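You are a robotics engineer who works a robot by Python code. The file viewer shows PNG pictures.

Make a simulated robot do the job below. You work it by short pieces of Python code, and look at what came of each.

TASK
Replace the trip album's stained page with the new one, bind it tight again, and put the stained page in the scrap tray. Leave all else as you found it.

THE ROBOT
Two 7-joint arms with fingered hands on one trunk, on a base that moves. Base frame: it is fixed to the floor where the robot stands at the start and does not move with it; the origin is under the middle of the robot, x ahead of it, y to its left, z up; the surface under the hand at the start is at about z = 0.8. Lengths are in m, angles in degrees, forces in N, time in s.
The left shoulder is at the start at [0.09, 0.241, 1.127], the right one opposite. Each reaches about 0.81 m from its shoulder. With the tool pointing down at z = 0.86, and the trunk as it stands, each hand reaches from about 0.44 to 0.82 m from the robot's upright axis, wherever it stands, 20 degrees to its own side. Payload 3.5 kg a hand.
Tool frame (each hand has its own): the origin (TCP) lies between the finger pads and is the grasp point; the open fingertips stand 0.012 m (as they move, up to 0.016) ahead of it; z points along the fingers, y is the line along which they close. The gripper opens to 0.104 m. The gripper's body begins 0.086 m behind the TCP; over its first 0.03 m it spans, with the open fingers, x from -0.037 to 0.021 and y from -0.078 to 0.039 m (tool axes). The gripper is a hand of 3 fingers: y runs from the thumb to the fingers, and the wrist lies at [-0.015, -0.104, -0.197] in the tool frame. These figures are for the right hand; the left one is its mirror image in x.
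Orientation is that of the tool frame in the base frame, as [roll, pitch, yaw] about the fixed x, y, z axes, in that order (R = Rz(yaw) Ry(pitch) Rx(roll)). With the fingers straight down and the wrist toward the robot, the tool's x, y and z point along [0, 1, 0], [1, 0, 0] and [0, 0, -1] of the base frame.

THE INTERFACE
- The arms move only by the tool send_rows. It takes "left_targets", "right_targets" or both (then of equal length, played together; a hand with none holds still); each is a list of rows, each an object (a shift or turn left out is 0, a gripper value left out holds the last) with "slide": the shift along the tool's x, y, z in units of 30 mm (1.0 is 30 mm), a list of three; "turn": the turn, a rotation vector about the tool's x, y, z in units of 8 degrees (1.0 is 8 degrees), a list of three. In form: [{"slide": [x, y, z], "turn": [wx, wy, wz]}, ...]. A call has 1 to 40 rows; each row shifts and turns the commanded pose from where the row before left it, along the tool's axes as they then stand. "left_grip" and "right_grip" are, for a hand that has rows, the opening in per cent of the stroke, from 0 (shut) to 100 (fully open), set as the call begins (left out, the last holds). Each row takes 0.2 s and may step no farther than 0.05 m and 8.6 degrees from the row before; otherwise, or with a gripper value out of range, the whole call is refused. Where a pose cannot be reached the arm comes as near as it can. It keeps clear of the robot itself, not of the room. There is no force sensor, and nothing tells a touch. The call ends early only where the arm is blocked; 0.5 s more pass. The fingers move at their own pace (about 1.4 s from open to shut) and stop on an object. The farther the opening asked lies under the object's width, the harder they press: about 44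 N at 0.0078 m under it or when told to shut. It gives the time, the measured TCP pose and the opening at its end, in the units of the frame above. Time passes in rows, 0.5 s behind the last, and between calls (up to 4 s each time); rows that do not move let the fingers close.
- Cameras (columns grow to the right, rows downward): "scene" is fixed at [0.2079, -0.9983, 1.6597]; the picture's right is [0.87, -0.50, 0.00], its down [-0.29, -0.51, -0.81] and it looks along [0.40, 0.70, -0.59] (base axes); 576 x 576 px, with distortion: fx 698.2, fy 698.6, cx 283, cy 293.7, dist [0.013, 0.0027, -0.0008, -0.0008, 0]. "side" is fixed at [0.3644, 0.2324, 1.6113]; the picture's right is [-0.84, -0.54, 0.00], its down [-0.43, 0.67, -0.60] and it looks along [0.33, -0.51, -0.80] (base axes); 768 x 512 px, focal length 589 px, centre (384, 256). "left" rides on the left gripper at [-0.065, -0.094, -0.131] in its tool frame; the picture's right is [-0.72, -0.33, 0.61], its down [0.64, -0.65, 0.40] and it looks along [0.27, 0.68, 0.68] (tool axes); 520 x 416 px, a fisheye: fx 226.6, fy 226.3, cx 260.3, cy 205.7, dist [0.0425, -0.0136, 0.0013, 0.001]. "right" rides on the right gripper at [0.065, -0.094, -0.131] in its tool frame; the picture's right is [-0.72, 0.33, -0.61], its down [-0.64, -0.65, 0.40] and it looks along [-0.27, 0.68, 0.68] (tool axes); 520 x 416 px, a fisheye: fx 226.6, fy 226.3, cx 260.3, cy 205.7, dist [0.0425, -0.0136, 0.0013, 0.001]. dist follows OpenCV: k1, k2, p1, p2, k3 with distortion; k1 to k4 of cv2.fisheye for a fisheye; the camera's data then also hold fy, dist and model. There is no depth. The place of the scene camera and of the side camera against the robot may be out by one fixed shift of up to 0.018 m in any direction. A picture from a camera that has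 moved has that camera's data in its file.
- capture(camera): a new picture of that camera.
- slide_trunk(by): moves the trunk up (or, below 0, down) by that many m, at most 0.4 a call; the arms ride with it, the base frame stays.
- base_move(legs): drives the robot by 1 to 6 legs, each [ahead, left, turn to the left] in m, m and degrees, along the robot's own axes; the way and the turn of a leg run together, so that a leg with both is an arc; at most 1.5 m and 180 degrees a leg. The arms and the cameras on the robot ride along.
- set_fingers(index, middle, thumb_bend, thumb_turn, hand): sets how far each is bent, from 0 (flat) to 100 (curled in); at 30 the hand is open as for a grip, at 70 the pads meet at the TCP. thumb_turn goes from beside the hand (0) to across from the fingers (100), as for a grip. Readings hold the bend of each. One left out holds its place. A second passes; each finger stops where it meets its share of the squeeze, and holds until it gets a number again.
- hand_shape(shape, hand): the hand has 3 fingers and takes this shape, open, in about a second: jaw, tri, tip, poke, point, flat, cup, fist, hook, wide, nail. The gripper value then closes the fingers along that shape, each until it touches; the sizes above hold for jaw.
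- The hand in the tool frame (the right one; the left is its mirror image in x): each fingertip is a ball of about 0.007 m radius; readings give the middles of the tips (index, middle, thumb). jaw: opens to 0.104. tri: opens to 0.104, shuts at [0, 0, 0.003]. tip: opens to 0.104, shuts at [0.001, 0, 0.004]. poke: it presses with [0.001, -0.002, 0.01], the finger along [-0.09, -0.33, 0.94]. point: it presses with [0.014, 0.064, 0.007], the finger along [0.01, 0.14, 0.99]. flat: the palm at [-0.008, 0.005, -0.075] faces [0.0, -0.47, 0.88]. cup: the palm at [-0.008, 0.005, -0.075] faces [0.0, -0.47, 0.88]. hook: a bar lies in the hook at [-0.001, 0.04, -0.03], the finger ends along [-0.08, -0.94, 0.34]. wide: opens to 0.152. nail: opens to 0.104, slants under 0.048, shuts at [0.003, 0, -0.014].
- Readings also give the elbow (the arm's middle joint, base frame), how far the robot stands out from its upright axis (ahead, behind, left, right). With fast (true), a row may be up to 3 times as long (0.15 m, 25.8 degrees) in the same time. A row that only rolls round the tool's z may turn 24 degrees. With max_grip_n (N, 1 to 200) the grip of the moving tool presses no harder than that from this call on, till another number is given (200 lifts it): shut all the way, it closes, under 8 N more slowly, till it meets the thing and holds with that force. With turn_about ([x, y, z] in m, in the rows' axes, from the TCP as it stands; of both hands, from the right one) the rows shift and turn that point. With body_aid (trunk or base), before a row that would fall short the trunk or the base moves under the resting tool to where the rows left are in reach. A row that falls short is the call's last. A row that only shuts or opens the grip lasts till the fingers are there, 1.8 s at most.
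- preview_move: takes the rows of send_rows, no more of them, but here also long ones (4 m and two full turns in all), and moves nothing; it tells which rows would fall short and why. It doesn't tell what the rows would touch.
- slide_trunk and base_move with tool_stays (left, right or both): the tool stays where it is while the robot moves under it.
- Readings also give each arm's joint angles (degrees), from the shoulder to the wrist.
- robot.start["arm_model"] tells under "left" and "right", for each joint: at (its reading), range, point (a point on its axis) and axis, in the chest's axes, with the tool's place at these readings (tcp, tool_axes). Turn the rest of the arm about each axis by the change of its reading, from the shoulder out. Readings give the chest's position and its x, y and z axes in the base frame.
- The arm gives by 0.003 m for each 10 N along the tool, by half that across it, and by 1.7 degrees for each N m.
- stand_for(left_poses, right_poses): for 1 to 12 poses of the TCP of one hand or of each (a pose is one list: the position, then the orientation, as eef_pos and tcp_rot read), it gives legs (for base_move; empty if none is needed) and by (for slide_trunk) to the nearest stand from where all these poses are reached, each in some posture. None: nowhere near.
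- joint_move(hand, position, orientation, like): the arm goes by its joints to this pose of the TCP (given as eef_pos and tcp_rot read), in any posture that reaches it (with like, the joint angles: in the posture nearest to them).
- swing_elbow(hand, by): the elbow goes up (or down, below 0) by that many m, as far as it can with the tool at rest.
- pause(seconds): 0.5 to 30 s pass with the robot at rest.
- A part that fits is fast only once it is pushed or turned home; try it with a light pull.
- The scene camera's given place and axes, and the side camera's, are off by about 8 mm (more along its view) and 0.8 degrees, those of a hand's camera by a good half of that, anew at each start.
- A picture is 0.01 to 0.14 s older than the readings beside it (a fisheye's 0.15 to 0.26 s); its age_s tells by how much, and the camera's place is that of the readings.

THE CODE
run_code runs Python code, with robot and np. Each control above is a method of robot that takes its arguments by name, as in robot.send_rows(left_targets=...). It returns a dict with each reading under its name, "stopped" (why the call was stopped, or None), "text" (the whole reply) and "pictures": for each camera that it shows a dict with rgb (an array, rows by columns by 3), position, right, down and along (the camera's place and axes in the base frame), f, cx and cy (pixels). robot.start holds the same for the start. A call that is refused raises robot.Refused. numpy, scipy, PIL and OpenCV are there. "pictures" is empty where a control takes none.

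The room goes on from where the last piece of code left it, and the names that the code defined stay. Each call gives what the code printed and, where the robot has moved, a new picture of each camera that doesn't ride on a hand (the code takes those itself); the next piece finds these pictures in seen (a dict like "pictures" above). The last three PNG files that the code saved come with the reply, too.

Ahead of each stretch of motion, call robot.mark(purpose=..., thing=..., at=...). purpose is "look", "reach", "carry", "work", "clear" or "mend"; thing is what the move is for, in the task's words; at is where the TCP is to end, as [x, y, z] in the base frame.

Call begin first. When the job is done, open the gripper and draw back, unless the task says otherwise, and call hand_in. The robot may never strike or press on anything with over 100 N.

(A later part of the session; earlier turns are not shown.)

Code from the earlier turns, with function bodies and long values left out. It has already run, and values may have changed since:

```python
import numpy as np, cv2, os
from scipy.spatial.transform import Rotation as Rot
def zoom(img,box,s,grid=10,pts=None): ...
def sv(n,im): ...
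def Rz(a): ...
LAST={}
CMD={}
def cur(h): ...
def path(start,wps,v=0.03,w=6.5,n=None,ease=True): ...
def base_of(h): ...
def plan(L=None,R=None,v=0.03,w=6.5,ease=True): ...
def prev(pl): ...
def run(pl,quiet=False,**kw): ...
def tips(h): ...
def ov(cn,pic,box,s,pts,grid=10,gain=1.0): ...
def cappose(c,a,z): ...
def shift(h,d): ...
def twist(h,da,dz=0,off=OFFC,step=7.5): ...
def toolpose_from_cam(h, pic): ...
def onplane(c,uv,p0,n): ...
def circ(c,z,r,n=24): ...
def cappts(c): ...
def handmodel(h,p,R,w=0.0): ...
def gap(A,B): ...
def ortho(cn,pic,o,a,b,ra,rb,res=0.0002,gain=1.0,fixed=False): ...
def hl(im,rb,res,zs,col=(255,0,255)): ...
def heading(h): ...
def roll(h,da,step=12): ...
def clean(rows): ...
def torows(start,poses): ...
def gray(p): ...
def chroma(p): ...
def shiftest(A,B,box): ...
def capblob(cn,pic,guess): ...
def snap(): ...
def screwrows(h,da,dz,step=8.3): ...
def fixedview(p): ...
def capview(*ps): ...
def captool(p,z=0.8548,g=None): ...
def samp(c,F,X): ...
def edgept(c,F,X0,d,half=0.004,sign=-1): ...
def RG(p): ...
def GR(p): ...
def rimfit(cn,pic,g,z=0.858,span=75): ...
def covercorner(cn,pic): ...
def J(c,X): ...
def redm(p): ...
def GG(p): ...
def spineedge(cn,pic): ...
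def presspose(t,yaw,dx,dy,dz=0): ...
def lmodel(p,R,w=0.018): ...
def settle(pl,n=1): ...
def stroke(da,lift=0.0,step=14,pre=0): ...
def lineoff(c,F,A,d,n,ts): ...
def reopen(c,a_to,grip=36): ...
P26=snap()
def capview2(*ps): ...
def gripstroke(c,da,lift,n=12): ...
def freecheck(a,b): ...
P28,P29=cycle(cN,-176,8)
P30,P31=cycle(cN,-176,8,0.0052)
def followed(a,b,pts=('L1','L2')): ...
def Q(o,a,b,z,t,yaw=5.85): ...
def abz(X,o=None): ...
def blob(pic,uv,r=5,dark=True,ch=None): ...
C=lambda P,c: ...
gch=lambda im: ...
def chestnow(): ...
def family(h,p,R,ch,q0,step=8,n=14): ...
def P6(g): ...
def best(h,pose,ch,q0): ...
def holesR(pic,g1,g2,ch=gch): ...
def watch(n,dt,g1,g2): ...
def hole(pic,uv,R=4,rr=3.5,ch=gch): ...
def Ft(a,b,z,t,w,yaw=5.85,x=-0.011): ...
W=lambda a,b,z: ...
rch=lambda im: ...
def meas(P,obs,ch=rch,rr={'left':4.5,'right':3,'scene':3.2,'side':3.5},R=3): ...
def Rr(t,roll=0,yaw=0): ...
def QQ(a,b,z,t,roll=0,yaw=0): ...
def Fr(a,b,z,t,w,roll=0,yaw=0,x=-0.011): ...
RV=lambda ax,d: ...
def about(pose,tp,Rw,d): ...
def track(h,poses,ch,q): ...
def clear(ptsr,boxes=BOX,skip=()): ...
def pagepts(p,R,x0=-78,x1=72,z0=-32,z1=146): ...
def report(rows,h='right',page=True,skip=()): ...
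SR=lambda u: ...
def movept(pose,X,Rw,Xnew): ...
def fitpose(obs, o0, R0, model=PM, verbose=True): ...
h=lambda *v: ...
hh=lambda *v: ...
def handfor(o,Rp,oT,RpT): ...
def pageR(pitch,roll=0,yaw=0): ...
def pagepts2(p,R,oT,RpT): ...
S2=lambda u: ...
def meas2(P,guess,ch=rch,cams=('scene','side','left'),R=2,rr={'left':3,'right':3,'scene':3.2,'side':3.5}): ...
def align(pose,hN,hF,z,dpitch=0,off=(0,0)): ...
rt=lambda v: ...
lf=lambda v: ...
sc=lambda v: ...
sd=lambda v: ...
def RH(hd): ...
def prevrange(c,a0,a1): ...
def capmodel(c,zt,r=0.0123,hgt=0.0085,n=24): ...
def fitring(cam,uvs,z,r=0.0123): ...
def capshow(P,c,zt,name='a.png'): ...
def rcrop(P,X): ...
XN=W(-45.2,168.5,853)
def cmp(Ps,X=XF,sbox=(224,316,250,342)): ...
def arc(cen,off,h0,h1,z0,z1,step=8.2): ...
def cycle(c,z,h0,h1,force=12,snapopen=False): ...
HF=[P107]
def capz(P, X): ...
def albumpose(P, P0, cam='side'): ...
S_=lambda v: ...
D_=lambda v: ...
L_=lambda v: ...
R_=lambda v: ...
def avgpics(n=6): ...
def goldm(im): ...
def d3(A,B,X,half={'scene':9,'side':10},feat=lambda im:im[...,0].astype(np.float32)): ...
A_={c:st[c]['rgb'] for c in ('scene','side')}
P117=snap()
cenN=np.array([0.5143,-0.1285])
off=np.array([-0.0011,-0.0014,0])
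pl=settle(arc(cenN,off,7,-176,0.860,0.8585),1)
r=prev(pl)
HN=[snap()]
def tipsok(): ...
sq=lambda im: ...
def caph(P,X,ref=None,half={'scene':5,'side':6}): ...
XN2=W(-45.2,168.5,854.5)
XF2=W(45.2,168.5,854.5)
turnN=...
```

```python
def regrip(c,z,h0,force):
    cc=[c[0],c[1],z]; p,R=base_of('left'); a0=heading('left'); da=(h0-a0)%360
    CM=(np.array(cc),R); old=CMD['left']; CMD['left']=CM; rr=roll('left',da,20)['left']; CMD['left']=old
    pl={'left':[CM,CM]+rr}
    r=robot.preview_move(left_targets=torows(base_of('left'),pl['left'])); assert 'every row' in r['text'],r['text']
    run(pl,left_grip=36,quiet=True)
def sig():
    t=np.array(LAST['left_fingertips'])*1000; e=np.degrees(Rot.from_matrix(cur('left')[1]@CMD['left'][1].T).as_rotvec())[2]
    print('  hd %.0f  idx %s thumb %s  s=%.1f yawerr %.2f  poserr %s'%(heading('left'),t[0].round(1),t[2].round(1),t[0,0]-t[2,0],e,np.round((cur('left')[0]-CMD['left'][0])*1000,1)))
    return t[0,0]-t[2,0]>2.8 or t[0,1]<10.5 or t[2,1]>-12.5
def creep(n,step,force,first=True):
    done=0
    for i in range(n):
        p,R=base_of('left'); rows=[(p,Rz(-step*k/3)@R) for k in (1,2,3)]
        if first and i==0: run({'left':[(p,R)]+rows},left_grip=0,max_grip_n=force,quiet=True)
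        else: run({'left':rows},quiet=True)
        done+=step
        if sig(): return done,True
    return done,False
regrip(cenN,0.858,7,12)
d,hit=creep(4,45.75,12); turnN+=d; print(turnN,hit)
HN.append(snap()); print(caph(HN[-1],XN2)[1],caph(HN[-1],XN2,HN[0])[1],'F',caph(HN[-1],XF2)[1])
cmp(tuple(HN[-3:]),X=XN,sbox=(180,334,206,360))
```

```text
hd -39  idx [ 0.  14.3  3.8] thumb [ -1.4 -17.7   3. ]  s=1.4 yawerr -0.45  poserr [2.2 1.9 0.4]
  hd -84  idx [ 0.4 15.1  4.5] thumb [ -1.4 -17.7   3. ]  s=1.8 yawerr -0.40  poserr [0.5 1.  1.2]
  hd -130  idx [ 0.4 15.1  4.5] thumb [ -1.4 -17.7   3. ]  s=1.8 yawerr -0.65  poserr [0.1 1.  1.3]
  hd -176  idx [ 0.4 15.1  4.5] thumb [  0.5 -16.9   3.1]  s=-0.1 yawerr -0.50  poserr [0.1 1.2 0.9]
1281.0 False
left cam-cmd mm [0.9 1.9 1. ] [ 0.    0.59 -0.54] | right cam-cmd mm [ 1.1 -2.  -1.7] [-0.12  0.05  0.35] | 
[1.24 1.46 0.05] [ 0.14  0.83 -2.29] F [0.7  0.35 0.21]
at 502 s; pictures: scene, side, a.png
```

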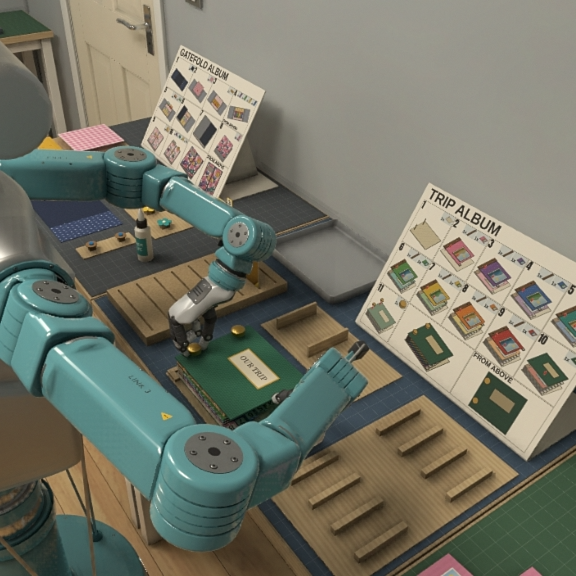

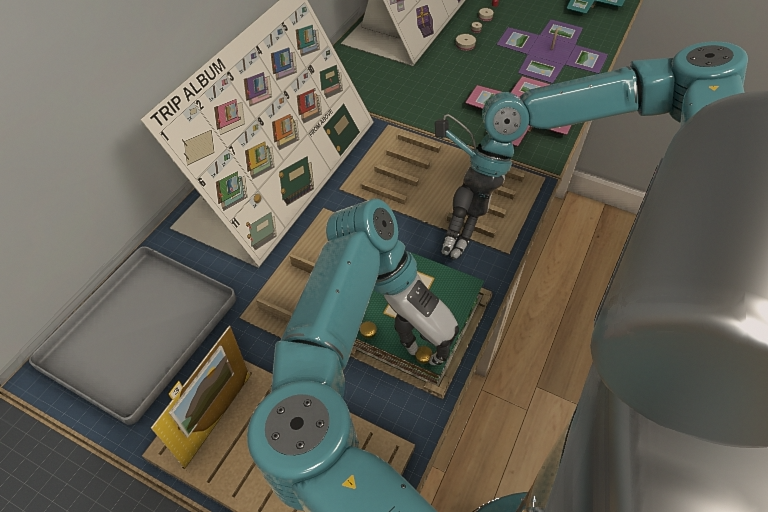

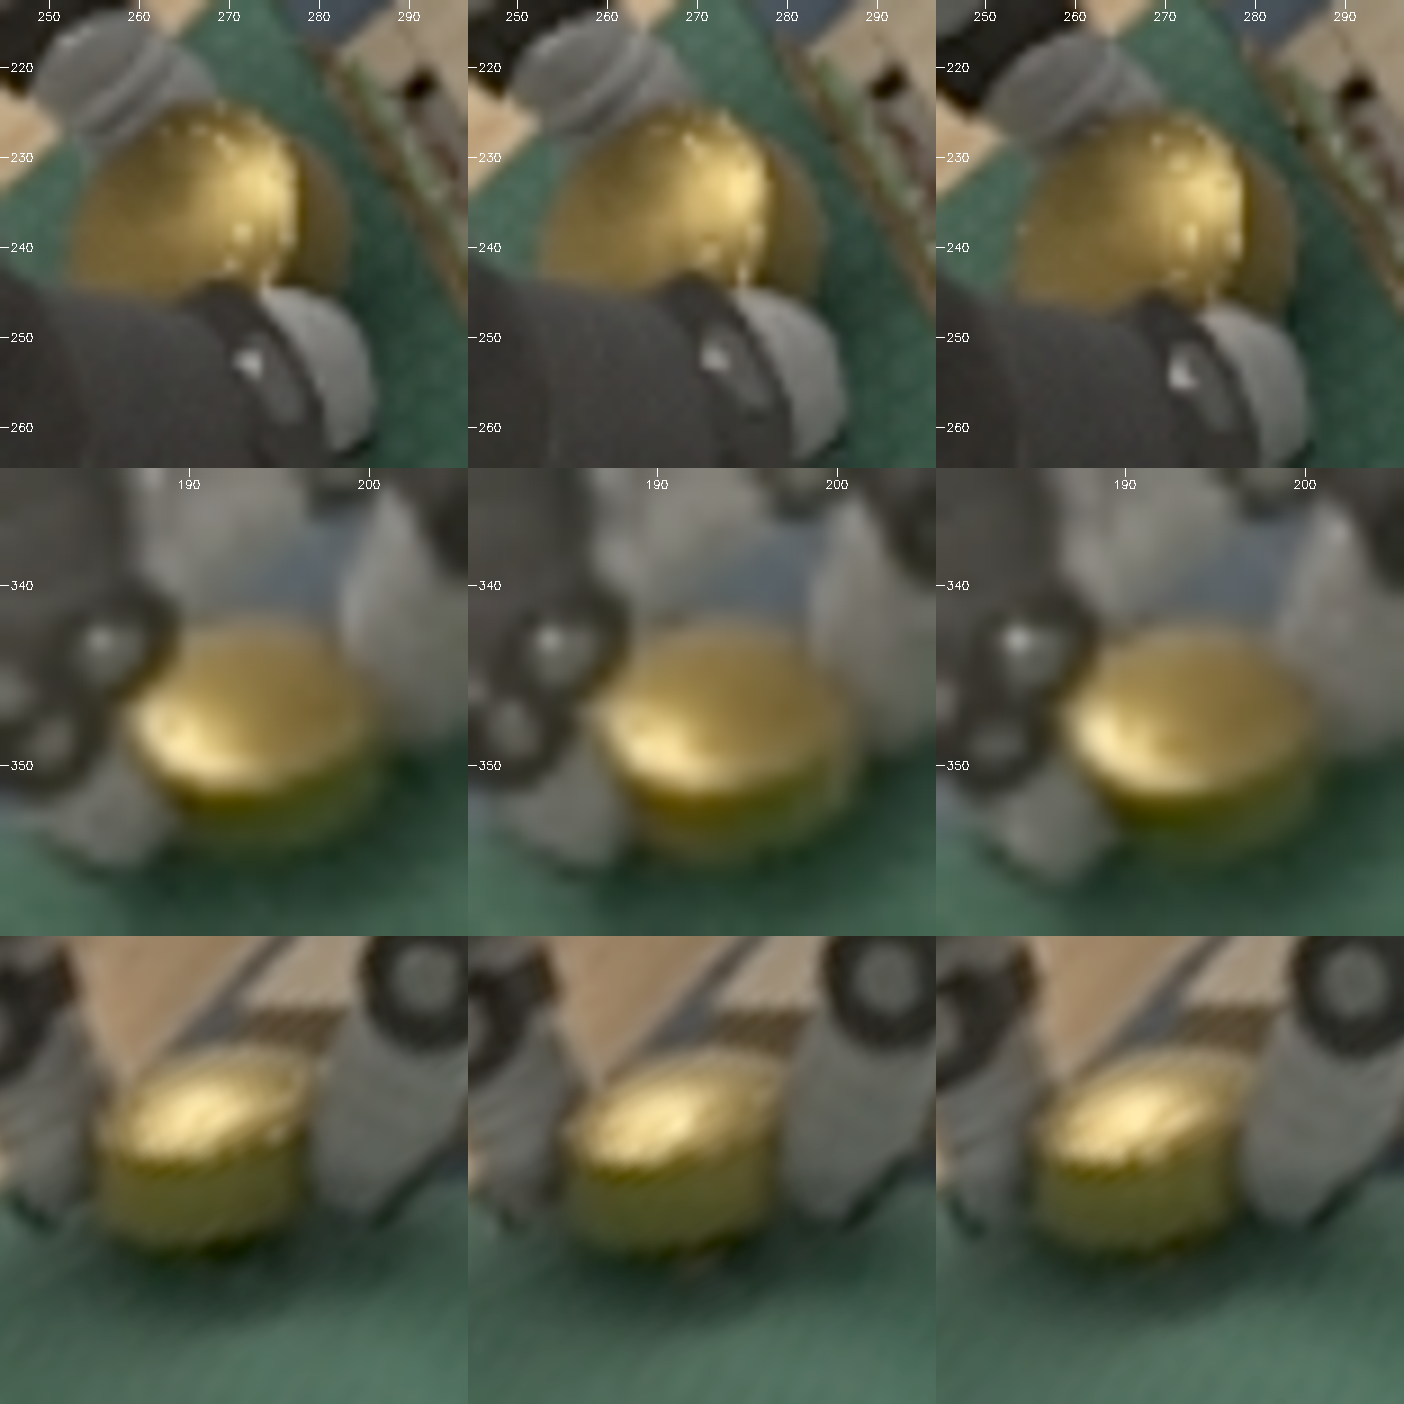

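```python
regrip(cenN,0.858,7,12)
d,hit=creep(5,36.6,12); turnN+=d; print(turnN,hit)
HN.append(snap()); print(caph(HN[-1],XN2)[1],caph(HN[-1],XN2,HN[0])[1],'F',caph(HN[-1],XF2)[1], albumpose(HN[-1],HN[-2],'right'))
cmp(tuple(HN[-3:]),X=XN,sbox=(180,334,206,360))
```

```text
hd -30  idx [ 0.5 14.3  4.3] thumb [ -1.  -19.    3.5]  s=1.5 yawerr -0.50  poserr [1.9 0.7 0.7]
  hd -66  idx [ 0.5 14.3  4.3] thumb [ -0.7 -17.8   2.5]  s=1.2 yawerr -0.50  poserr [1.3 0.4 0.8]
  hd -103  idx [-0.3 15.6  4. ] thumb [ -0.7 -17.8   2.5]  s=0.4 yawerr -0.30  poserr [1.2 0.7 0.6]
  hd -139  idx [-0.3 15.6  4. ] thumb [ -0.6 -16.7   3. ]  s=0.3 yawerr -0.30  poserr [ 0.   1.9 -1.3]
  hd -176  idx [-0.3 15.6  4. ] thumb [ -4.  -17.4   3.1]  s=3.7 yawerr -0.50  poserr [ 0.5  1.  -0.9]
1464.0 True
left cam-cmd mm [1.1 0.2 0.3] [ 0.11  0.26 -0.39] | right cam-cmd mm [ 1.1 -2.8 -1.9] [-0.1   0.03  0.33] | 
[ 1.56  1.72 -0.73] [ 0.4   1.04 -3.02] F [0.72 0.53 0.21] [[0.12, 0.13], [0.14, 0.04], [0.15, 0.03], [0.21, 0.13]]
at 512 s; pictures: scene, side, a.png
```

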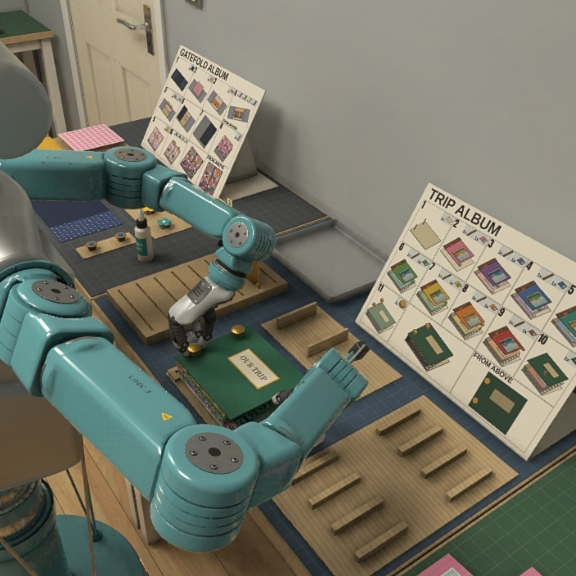

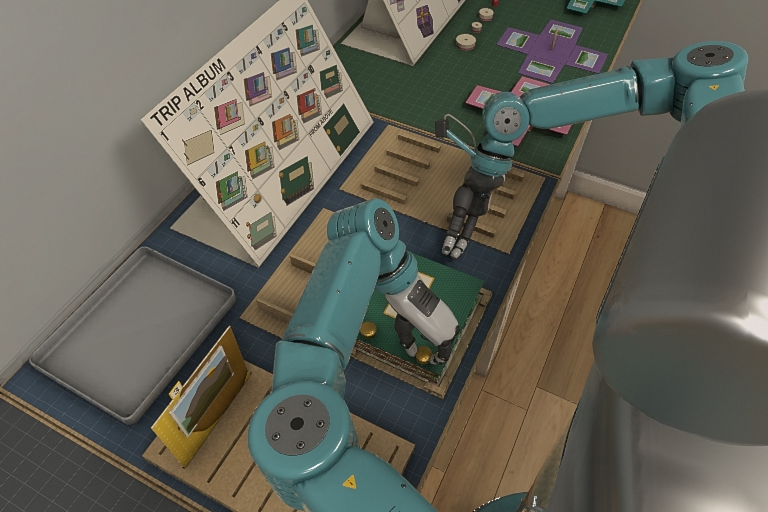

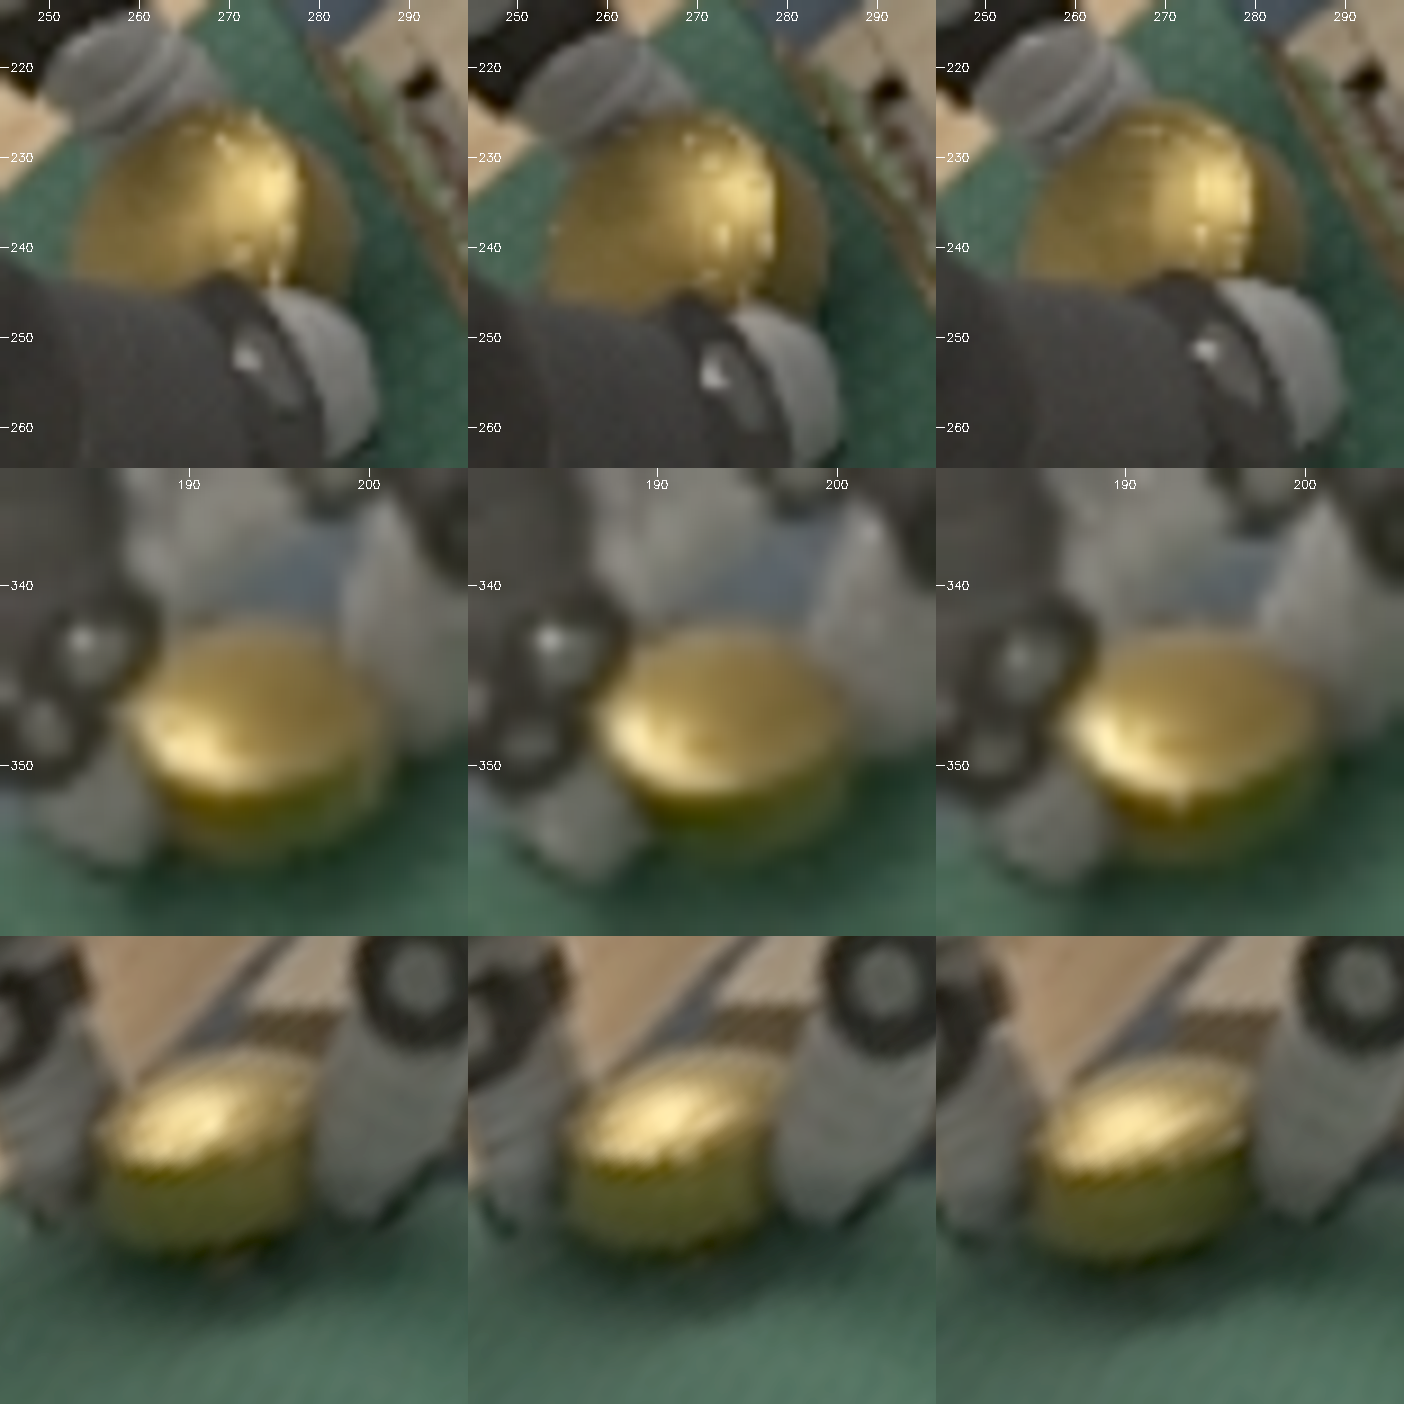

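```python
def snug(force,step=9,n=9,lim=5.5):
    done=0
    run({'left':[CMD['left']]},left_grip=0,max_grip_n=force,quiet=True); sig()
    t=np.array(LAST['left_fingertips'])*1000; s0=0.8
    for i in range(n):
        p,R=base_of('left'); run({'left':[(p,Rz(-step)@R)]},quiet=True); done+=step; sig()
        t=np.array(LAST['left_fingertips'])*1000
        if t[0,0]-t[2,0]>lim or t[0,1]<10.5 or t[2,1]>-13 or t[2,0]<-6.5: return done,True
    return done,False
regrip(cenN,0.8575,-95,18)
PN0=snap()
d,hit=snug(18); print(d,hit)
HN.append(snap()); print(albumpose(HN[-1],HN[-2],'right'))
cmp((HN[-2],PN0,HN[-1]),X=XN,sbox=(180,334,206,360))
```

```text
left cam-cmd mm [1.6 2.7 1.3] [-0.06 -0.01 -0.56] | right cam-cmd mm [ 1.2 -2.3 -1.7] [-0.1   0.04  0.33] | 
  hd -95  idx [-0.8 15.4  3.3] thumb [ -0.2 -17.3   2.7]  s=-0.6 yawerr -0.80  poserr [ 0.8  2.2 -0.9]
  hd -104  idx [-0.8 15.4  3.3] thumb [ -0.7 -16.9   1.1]  s=-0.1 yawerr -0.70  poserr [ 1.1  2.2 -0.4]
  hd -113  idx [-0.8 15.4  3.3] thumb [ -3.4 -16.5   1.6]  s=2.6 yawerr -0.50  poserr [ 0.5  1.7 -0.4]
  hd -122  idx [-0.8 15.4  3.3] thumb [ -4.  -16.    2.4]  s=3.2 yawerr -0.50  poserr [ 0.7  1.9 -0.4]
  hd -131  idx [-0.3 16.   3.3] thumb [ -5.1 -16.2   2.4]  s=4.8 yawerr -0.20  poserr [ 0.7  1.6 -0.4]
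  hd -140  idx [-0.3 16.   3.3] thumb [ -5.1 -16.2   2.4]  s=4.8 yawerr 0.00  poserr [ 0.5  1.7 -0.4]
  hd -149  idx [-3.7 14.5  4.4] thumb [ -2.2 -14.9   1.9]  s=-1.5 yawerr -0.20  poserr [-0.6  4.6  0.5]
  hd -158  idx [-3.7 14.5  4.4] thumb [ -2.  -14.9   2. ]  s=-1.7 yawerr -0.20  poserr [-0.6  4.6  0.5]
  hd -167  idx [-2.4 12.   2.7] thumb [ -3.1 -12.9   1.3]  s=0.7 yawerr -0.10  poserr [ 1.   8.1 -0.6]
72 True
left cam-cmd mm [-0.2  8.4  1.4] [ 0.42  0.28 -0.22] | right cam-cmd mm [-0.2 -1.3 -0.9] [-0.08  0.07  0.31] | 
[[1.25, -1.28], [1.4, -1.12], [0.67, -0.42], [1.21, -0.13]]
at 523 s; pictures: scene, side, a.png
```

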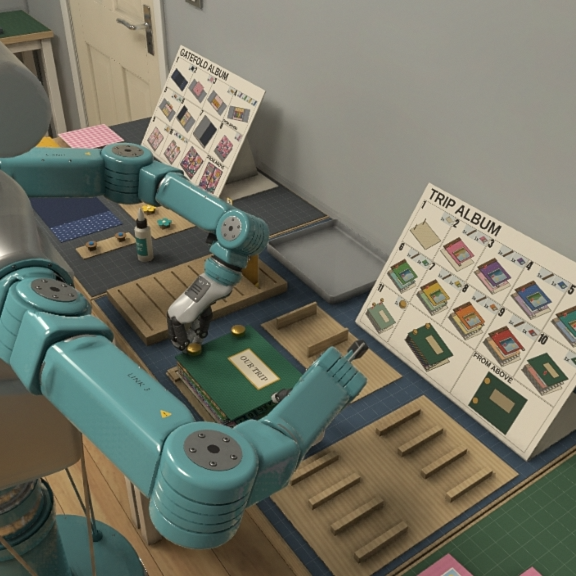

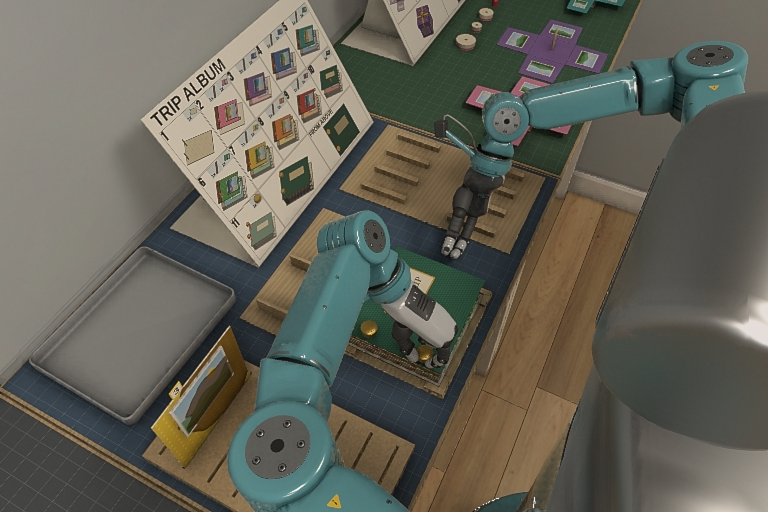

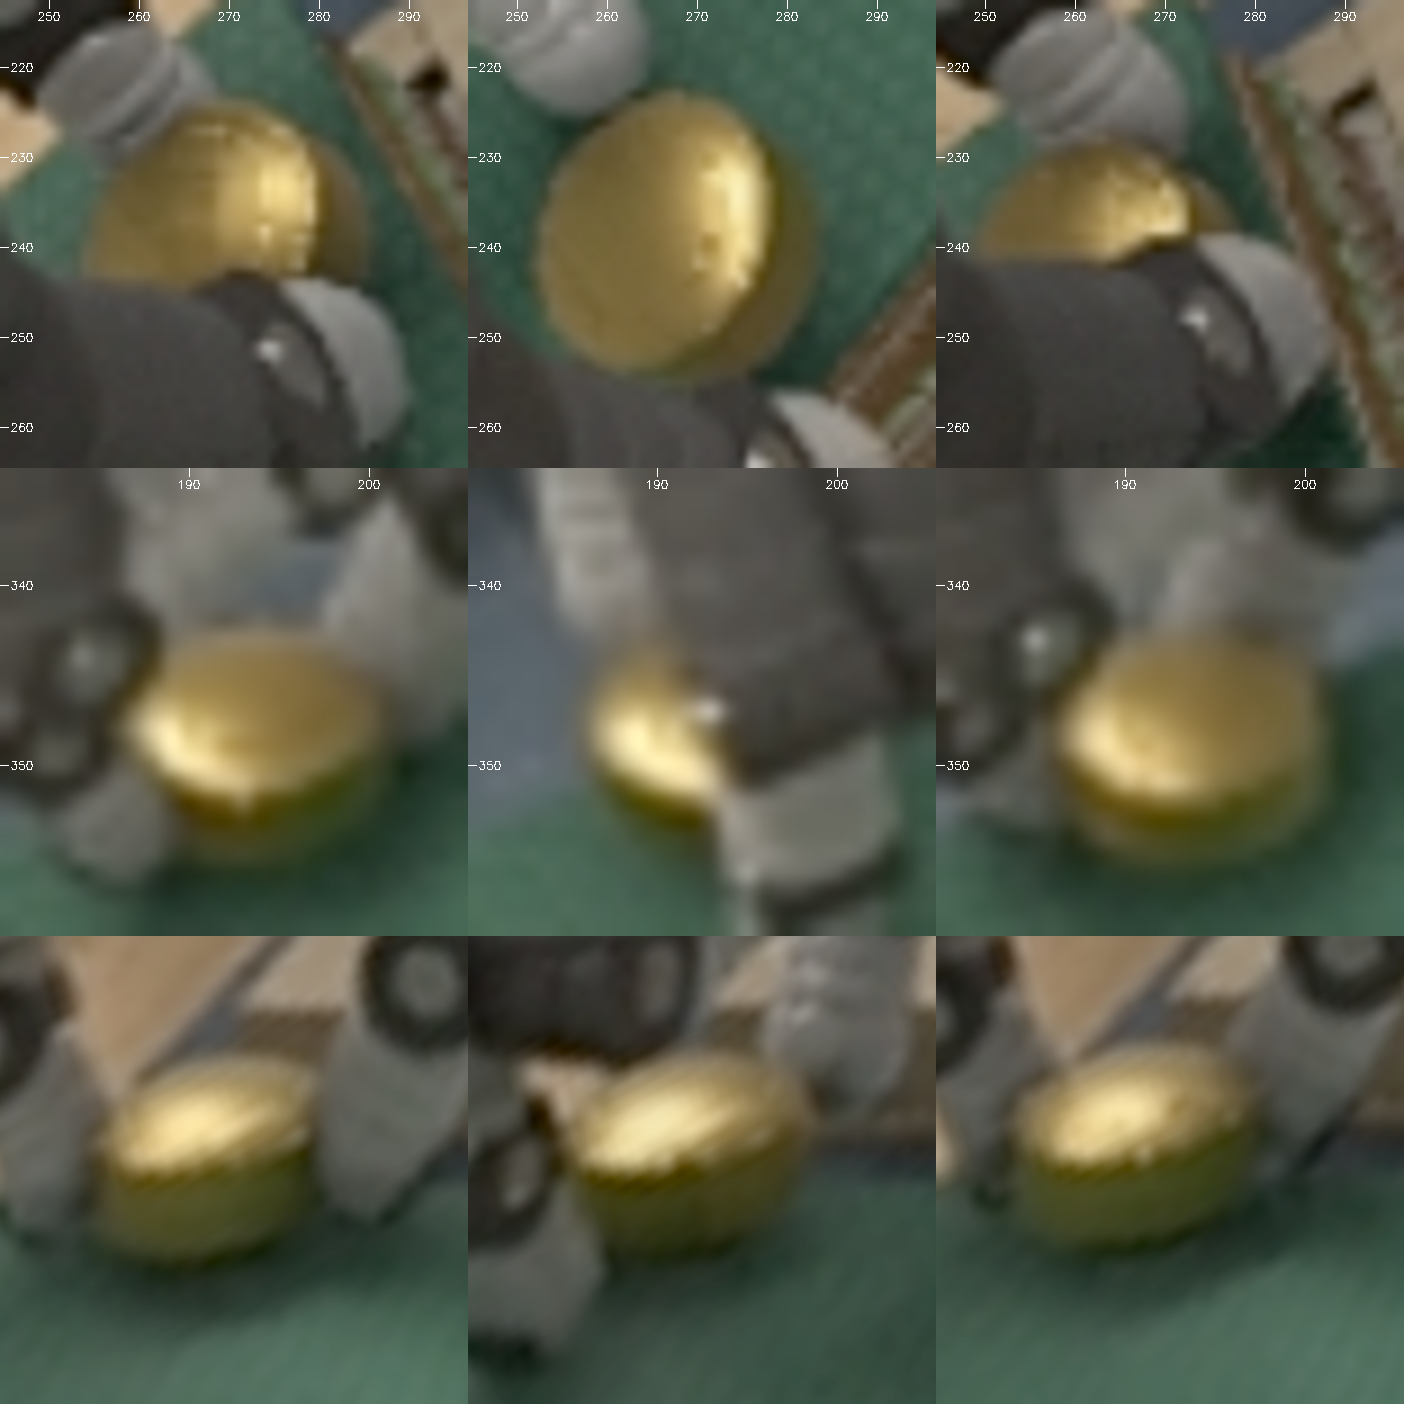

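```python
p,R=CMD['left']
cenF=np.array([0.6048,-0.1188])
wp=[(p+[0,0,0.004],RH(-166)),(p+[0.004,0,0.019],RH(-158)),(np.r_[(cenN+cenF)/2,0.879],RH(-118)),(np.r_[cenF+[-0.003,0],0.877],RH(-78)),(np.r_[cenF,0.870],RH(-70))]
pl={'left':[(p,R)]+plan(L=wp,v=0.012,w=8)['left']}; pl=settle(pl,2); r=prev(pl)
assert 'every row' in r['text']
robot.mark(purpose="reach",thing="the far screw cap, to check that it is tight",at=[*cenF,0.8575])
run(pl,left_grip=36)
P120=snap(); print(captool(P120,z=0.8548,g=cenF+[0.002,0]))
B_=avgpics()
for f in (lambda im:im[...,0].astype(np.float32),sq,goldm): print('capN',d3(A_,B_,W(-45.2,168.5,856),feat=f))
sv('a.png',np.hstack([zoom(P120['left']['rgb'],(200,130,380,310),5),zoom(P120['scene']['rgb'],(160,290,310,440),6)]))
```

```text
18 rows: every row is in reach
left fingertips at the last pose, as now bent (base frame): [[0.607, -0.13, 0.867], [0.614, -0.112, 0.928], [0.6, -0.107, 0.869]]
left pos [ 0.607  -0.1169  0.8694] err mm [ 2.2  1.9 -0.6] deg [ 0.1  0.1 -0.5] w 0.0379 bend [55.0, 93.0, 55.0, 100.0] q [ 106   12 -106   99   84  -39   14]
left cam-cmd mm [ 0.8  1.7 -0.8] [ 0.13  0.21 -0.5 ] | right cam-cmd mm [ 0.9 -2.2 -2.9] [-0.1   0.05  0.27] | 
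(array([-0.0013, -0.0013,  0.0144]), array([277.14  , 243.5272]), array([ 0.6039, -0.1163,  0.8548]))
capN (array([ 0.18,  0.21,  0.16, -0.31]), array([-0.04, -0.6 , -0.07]), array([-0.,  0., -0., -0.]))
capN (array([ 0.18,  0.2 ,  0.18, -0.33]), array([-0.06, -0.62, -0.03]), array([-0.01,  0.  , -0.  , -0.  ]))
capN (array([ 0.03,  0.2 ,  0.32, -0.19]), array([-0.31, -0.47, -0.  ]), array([-0.02,  0.01, -0.01, -0.01]))
at 528 s; pictures: scene, side, a.png
```

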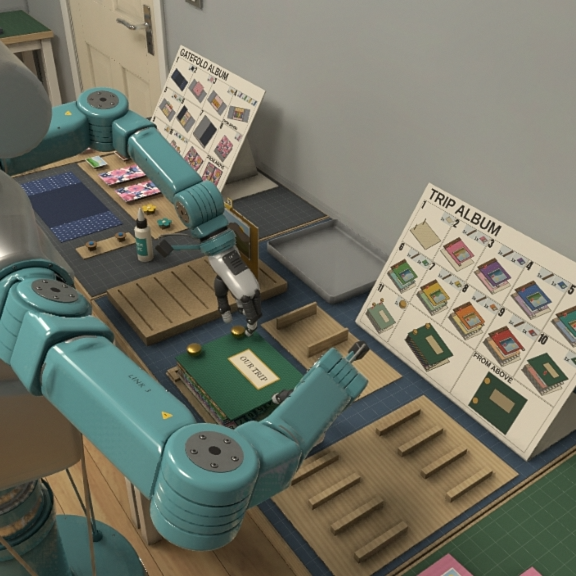

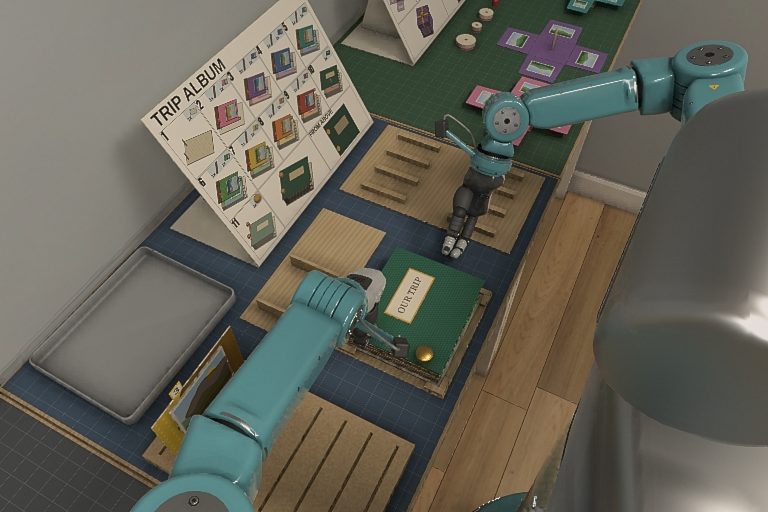

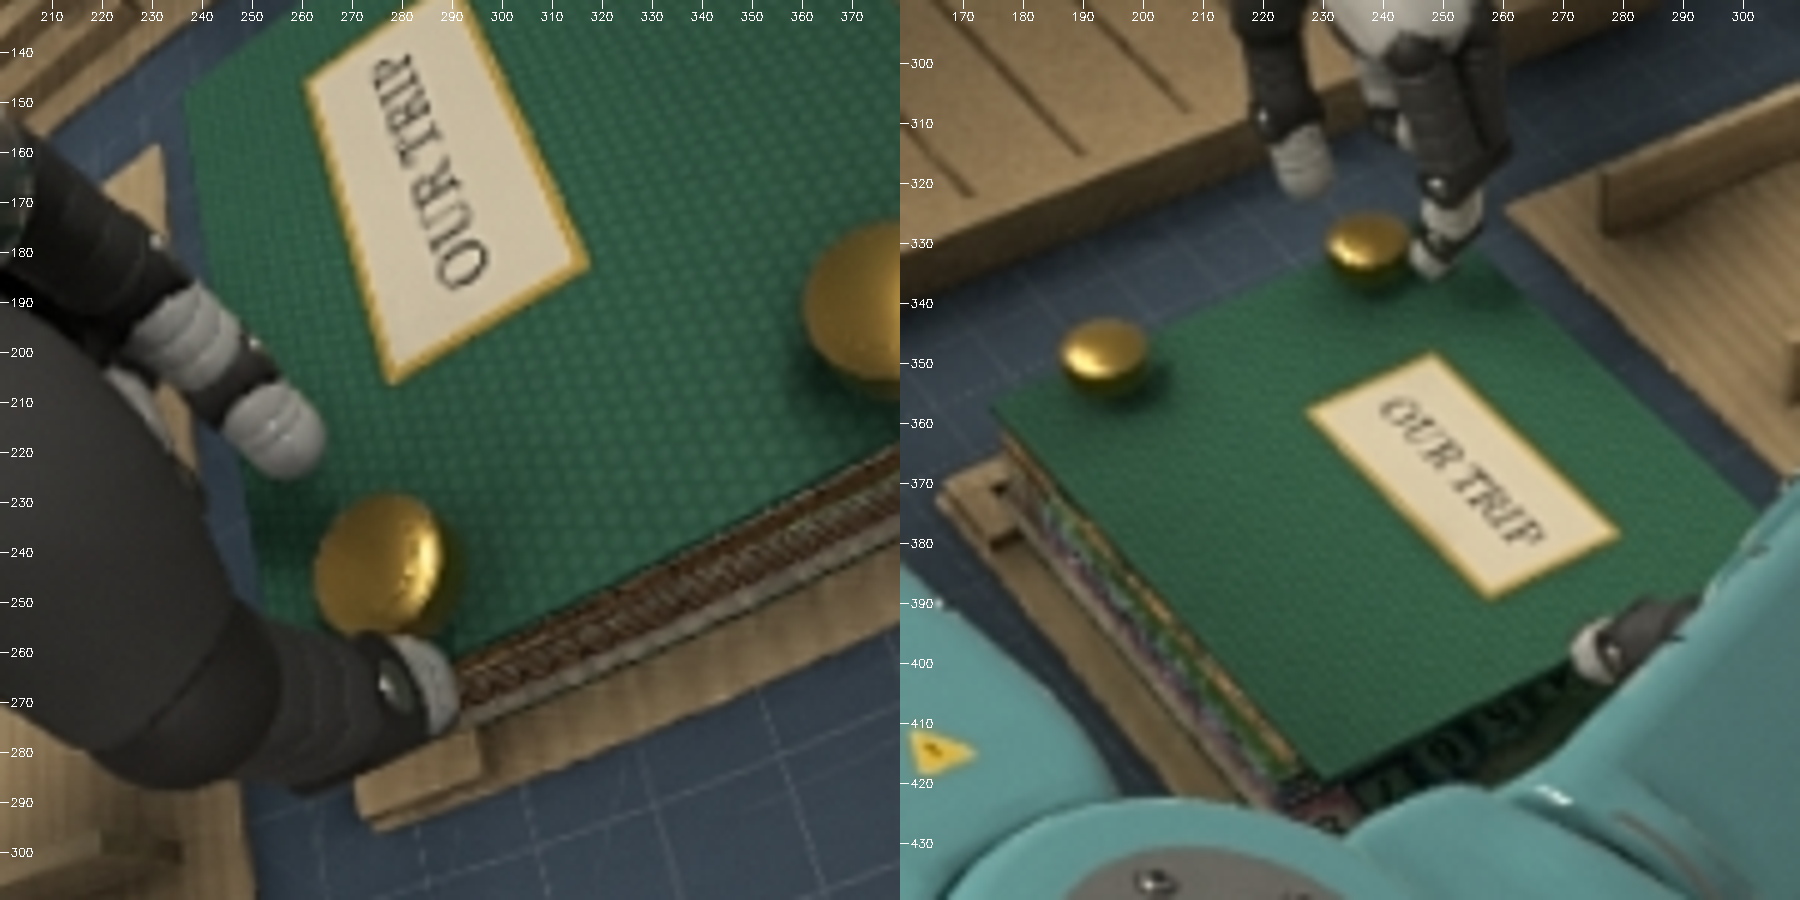

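```python
cenF=np.array([0.6033,-0.1196])
pl=settle(plan(L=[(np.r_[cenF,0.8575],RH(-70))],v=0.005),1); run(pl)
P121=snap(); print(captool(P121,z=0.8548,g=cenF+[0.002,0]), captool(PN0,z=0.8548,g=cenN+[0.002,0]))
cmp((PN0,P121))
```

```text
left pos [ 0.6041 -0.1179  0.8561] err mm [ 0.8  1.7 -1.4] deg [ 0.1  0.1 -0.5] w 0.0379 bend [55.0, 93.0, 55.0, 100.0] q [ 105   12 -106   98   82  -38   15]
left cam-cmd mm [2.  2.  0.4] [ 0.14  0.27 -0.55] | right cam-cmd mm [ 0.9 -2.1 -2.9] [-0.1   0.06  0.27] | 
(array([-0.0008, -0.0014,  0.0031]), array([268.7617, 240.098 ]), array([ 0.604 , -0.1165,  0.8548])) (array([0.    , 0.0004, 0.004 ]), array([267.8612, 239.3877]), array([ 0.5159, -0.1262,  0.8548]))
at 529 s; pictures: scene, side, a.png
```

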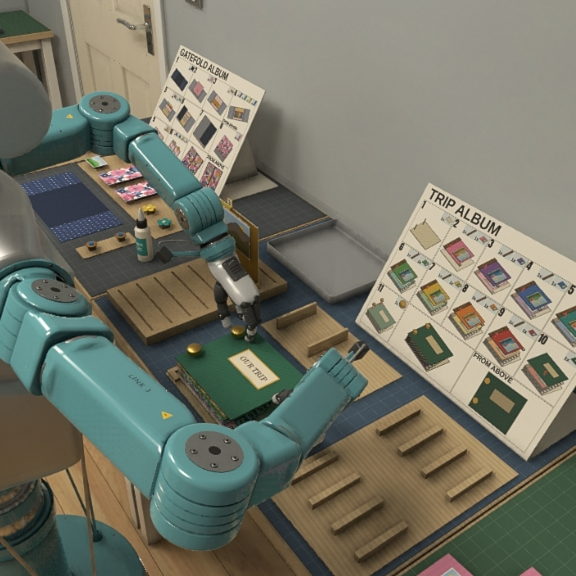

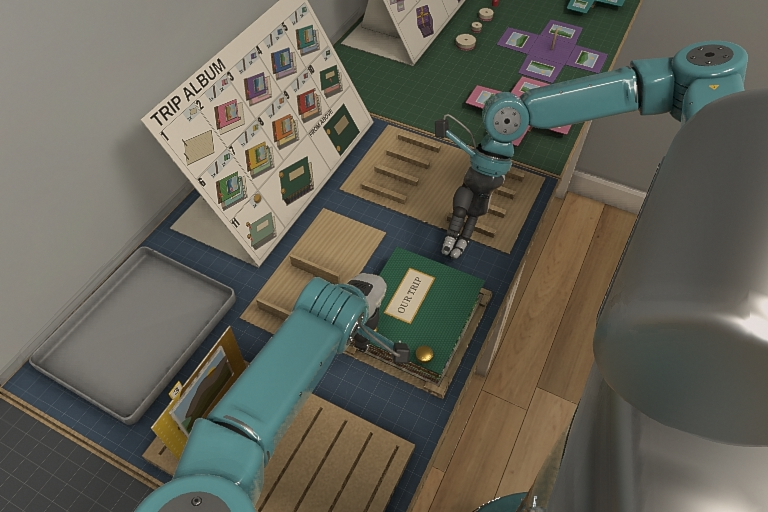

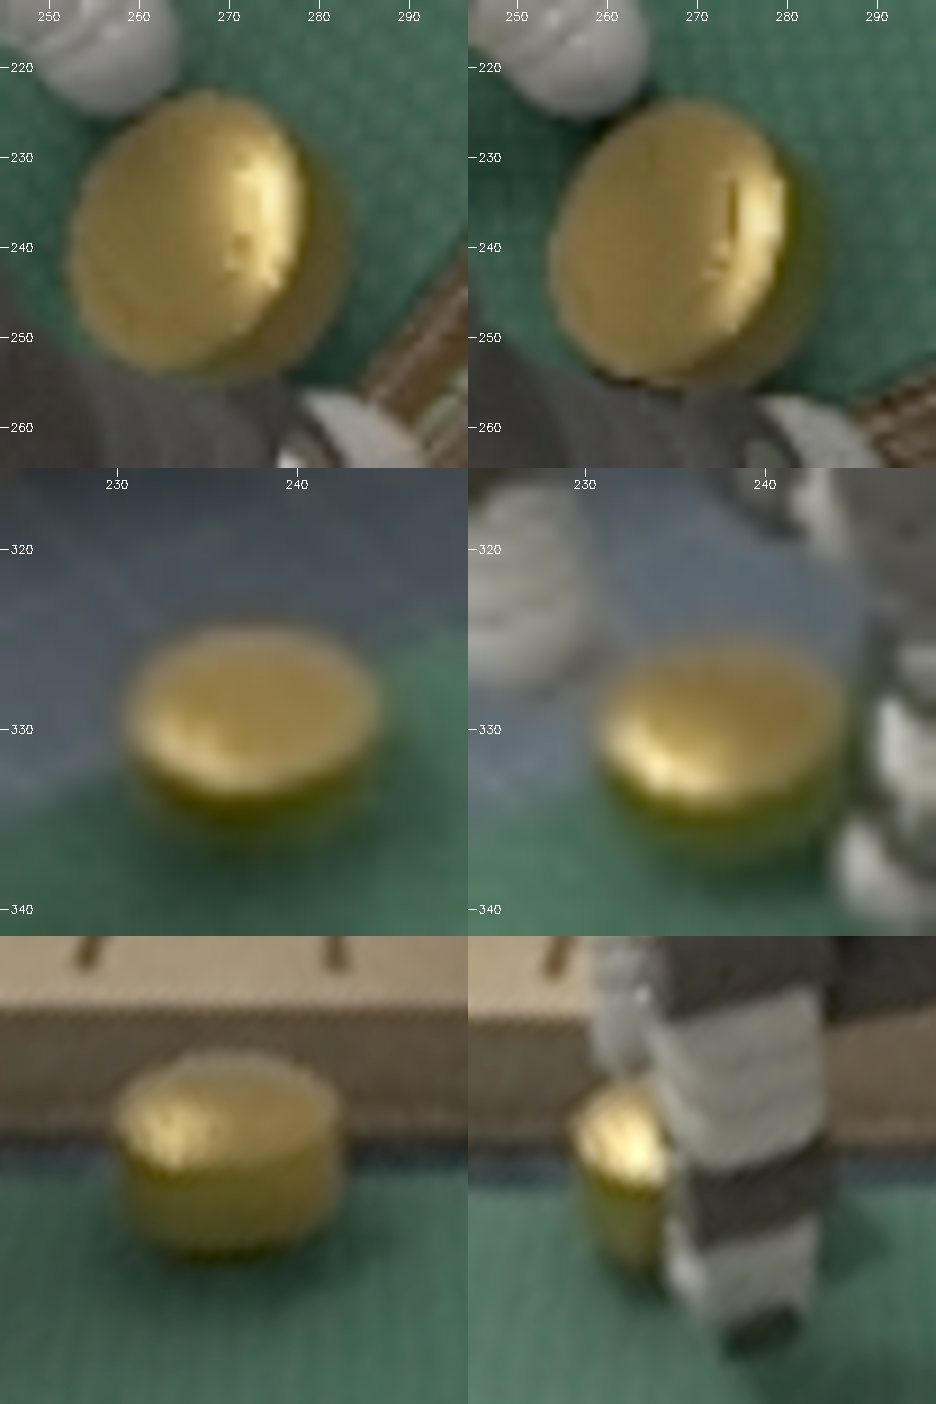

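```python
robot.mark(purpose="work",thing="the far screw cap, snugged tight",at=[*cenF,0.8575])
def snug2(force,step=9,n=9):
    run({'left':[CMD['left']]},left_grip=0,max_grip_n=force,quiet=True); sig()
    e0=cur('left')[0]-CMD['left'][0]; ye=lambda:np.degrees(Rot.from_matrix(cur('left')[1]@CMD['left'][1].T).as_rotvec())[2]; y0=ye(); done=0
    for i in range(n):
        p,R=base_of('left'); run({'left':[(p,Rz(-step)@R)]},quiet=True); done+=step; sig()
        t=np.array(LAST['left_fingertips'])*1000; de=np.linalg.norm((cur('left')[0]-CMD['left'][0]-e0)[:2])*1000
        if (t[0,0]-t[2,0]>4.2 and done>=36) or t[0,0]-t[2,0]>6.5 or t[0,1]<10.5 or t[2,1]>-13.5 or de>2.8 or (ye()-y0>0.75): return done,True
    return done,False
print(snug2(18))
P122=snap(); print(albumpose(P122,P121,'right'))
cmp((P121,P122))
```

```text
hd -70  idx [-0.3 14.9  3.6] thumb [  1.1 -16.7   1.4]  s=-1.4 yawerr -0.60  poserr [ 1.2  1.3 -0.2]
  hd -79  idx [-0.3 14.9  3.6] thumb [ -1.7 -17.    3.3]  s=1.4 yawerr -0.30  poserr [1.7 1.3 0.2]
  hd -88  idx [-0.3 14.9  3.6] thumb [ -2.4 -16.9   3.6]  s=2.1 yawerr -0.40  poserr [0.7 0.9 0.2]
  hd -97  idx [-0.3 14.9  3.6] thumb [ -4.4 -17.1   2.4]  s=4.1 yawerr -0.20  poserr [0.6 0.5 0.3]
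  hd -106  idx [-0.3 14.9  3.6] thumb [ -4.4 -17.1   2.4]  s=4.1 yawerr 0.10  poserr [0.4 0.8 0.2]
  hd -115  idx [ 0.3 13.9  3.3] thumb [ -0.7 -15.3   2.8]  s=1.0 yawerr -0.50  poserr [-2.8  2.7 -1. ]
(45, True)
left cam-cmd mm [-1.8  3.3 -0.3] [ 0.06  0.34 -0.38] | right cam-cmd mm [ 0.3 -1.2 -3.4] [-0.04  0.1   0.26] | 
[[-0.14, -0.16], [-0.43, -0.03], [-0.51, -0.3], [-0.79, -0.28]]
at 535 s; pictures: scene, side, a.png
```

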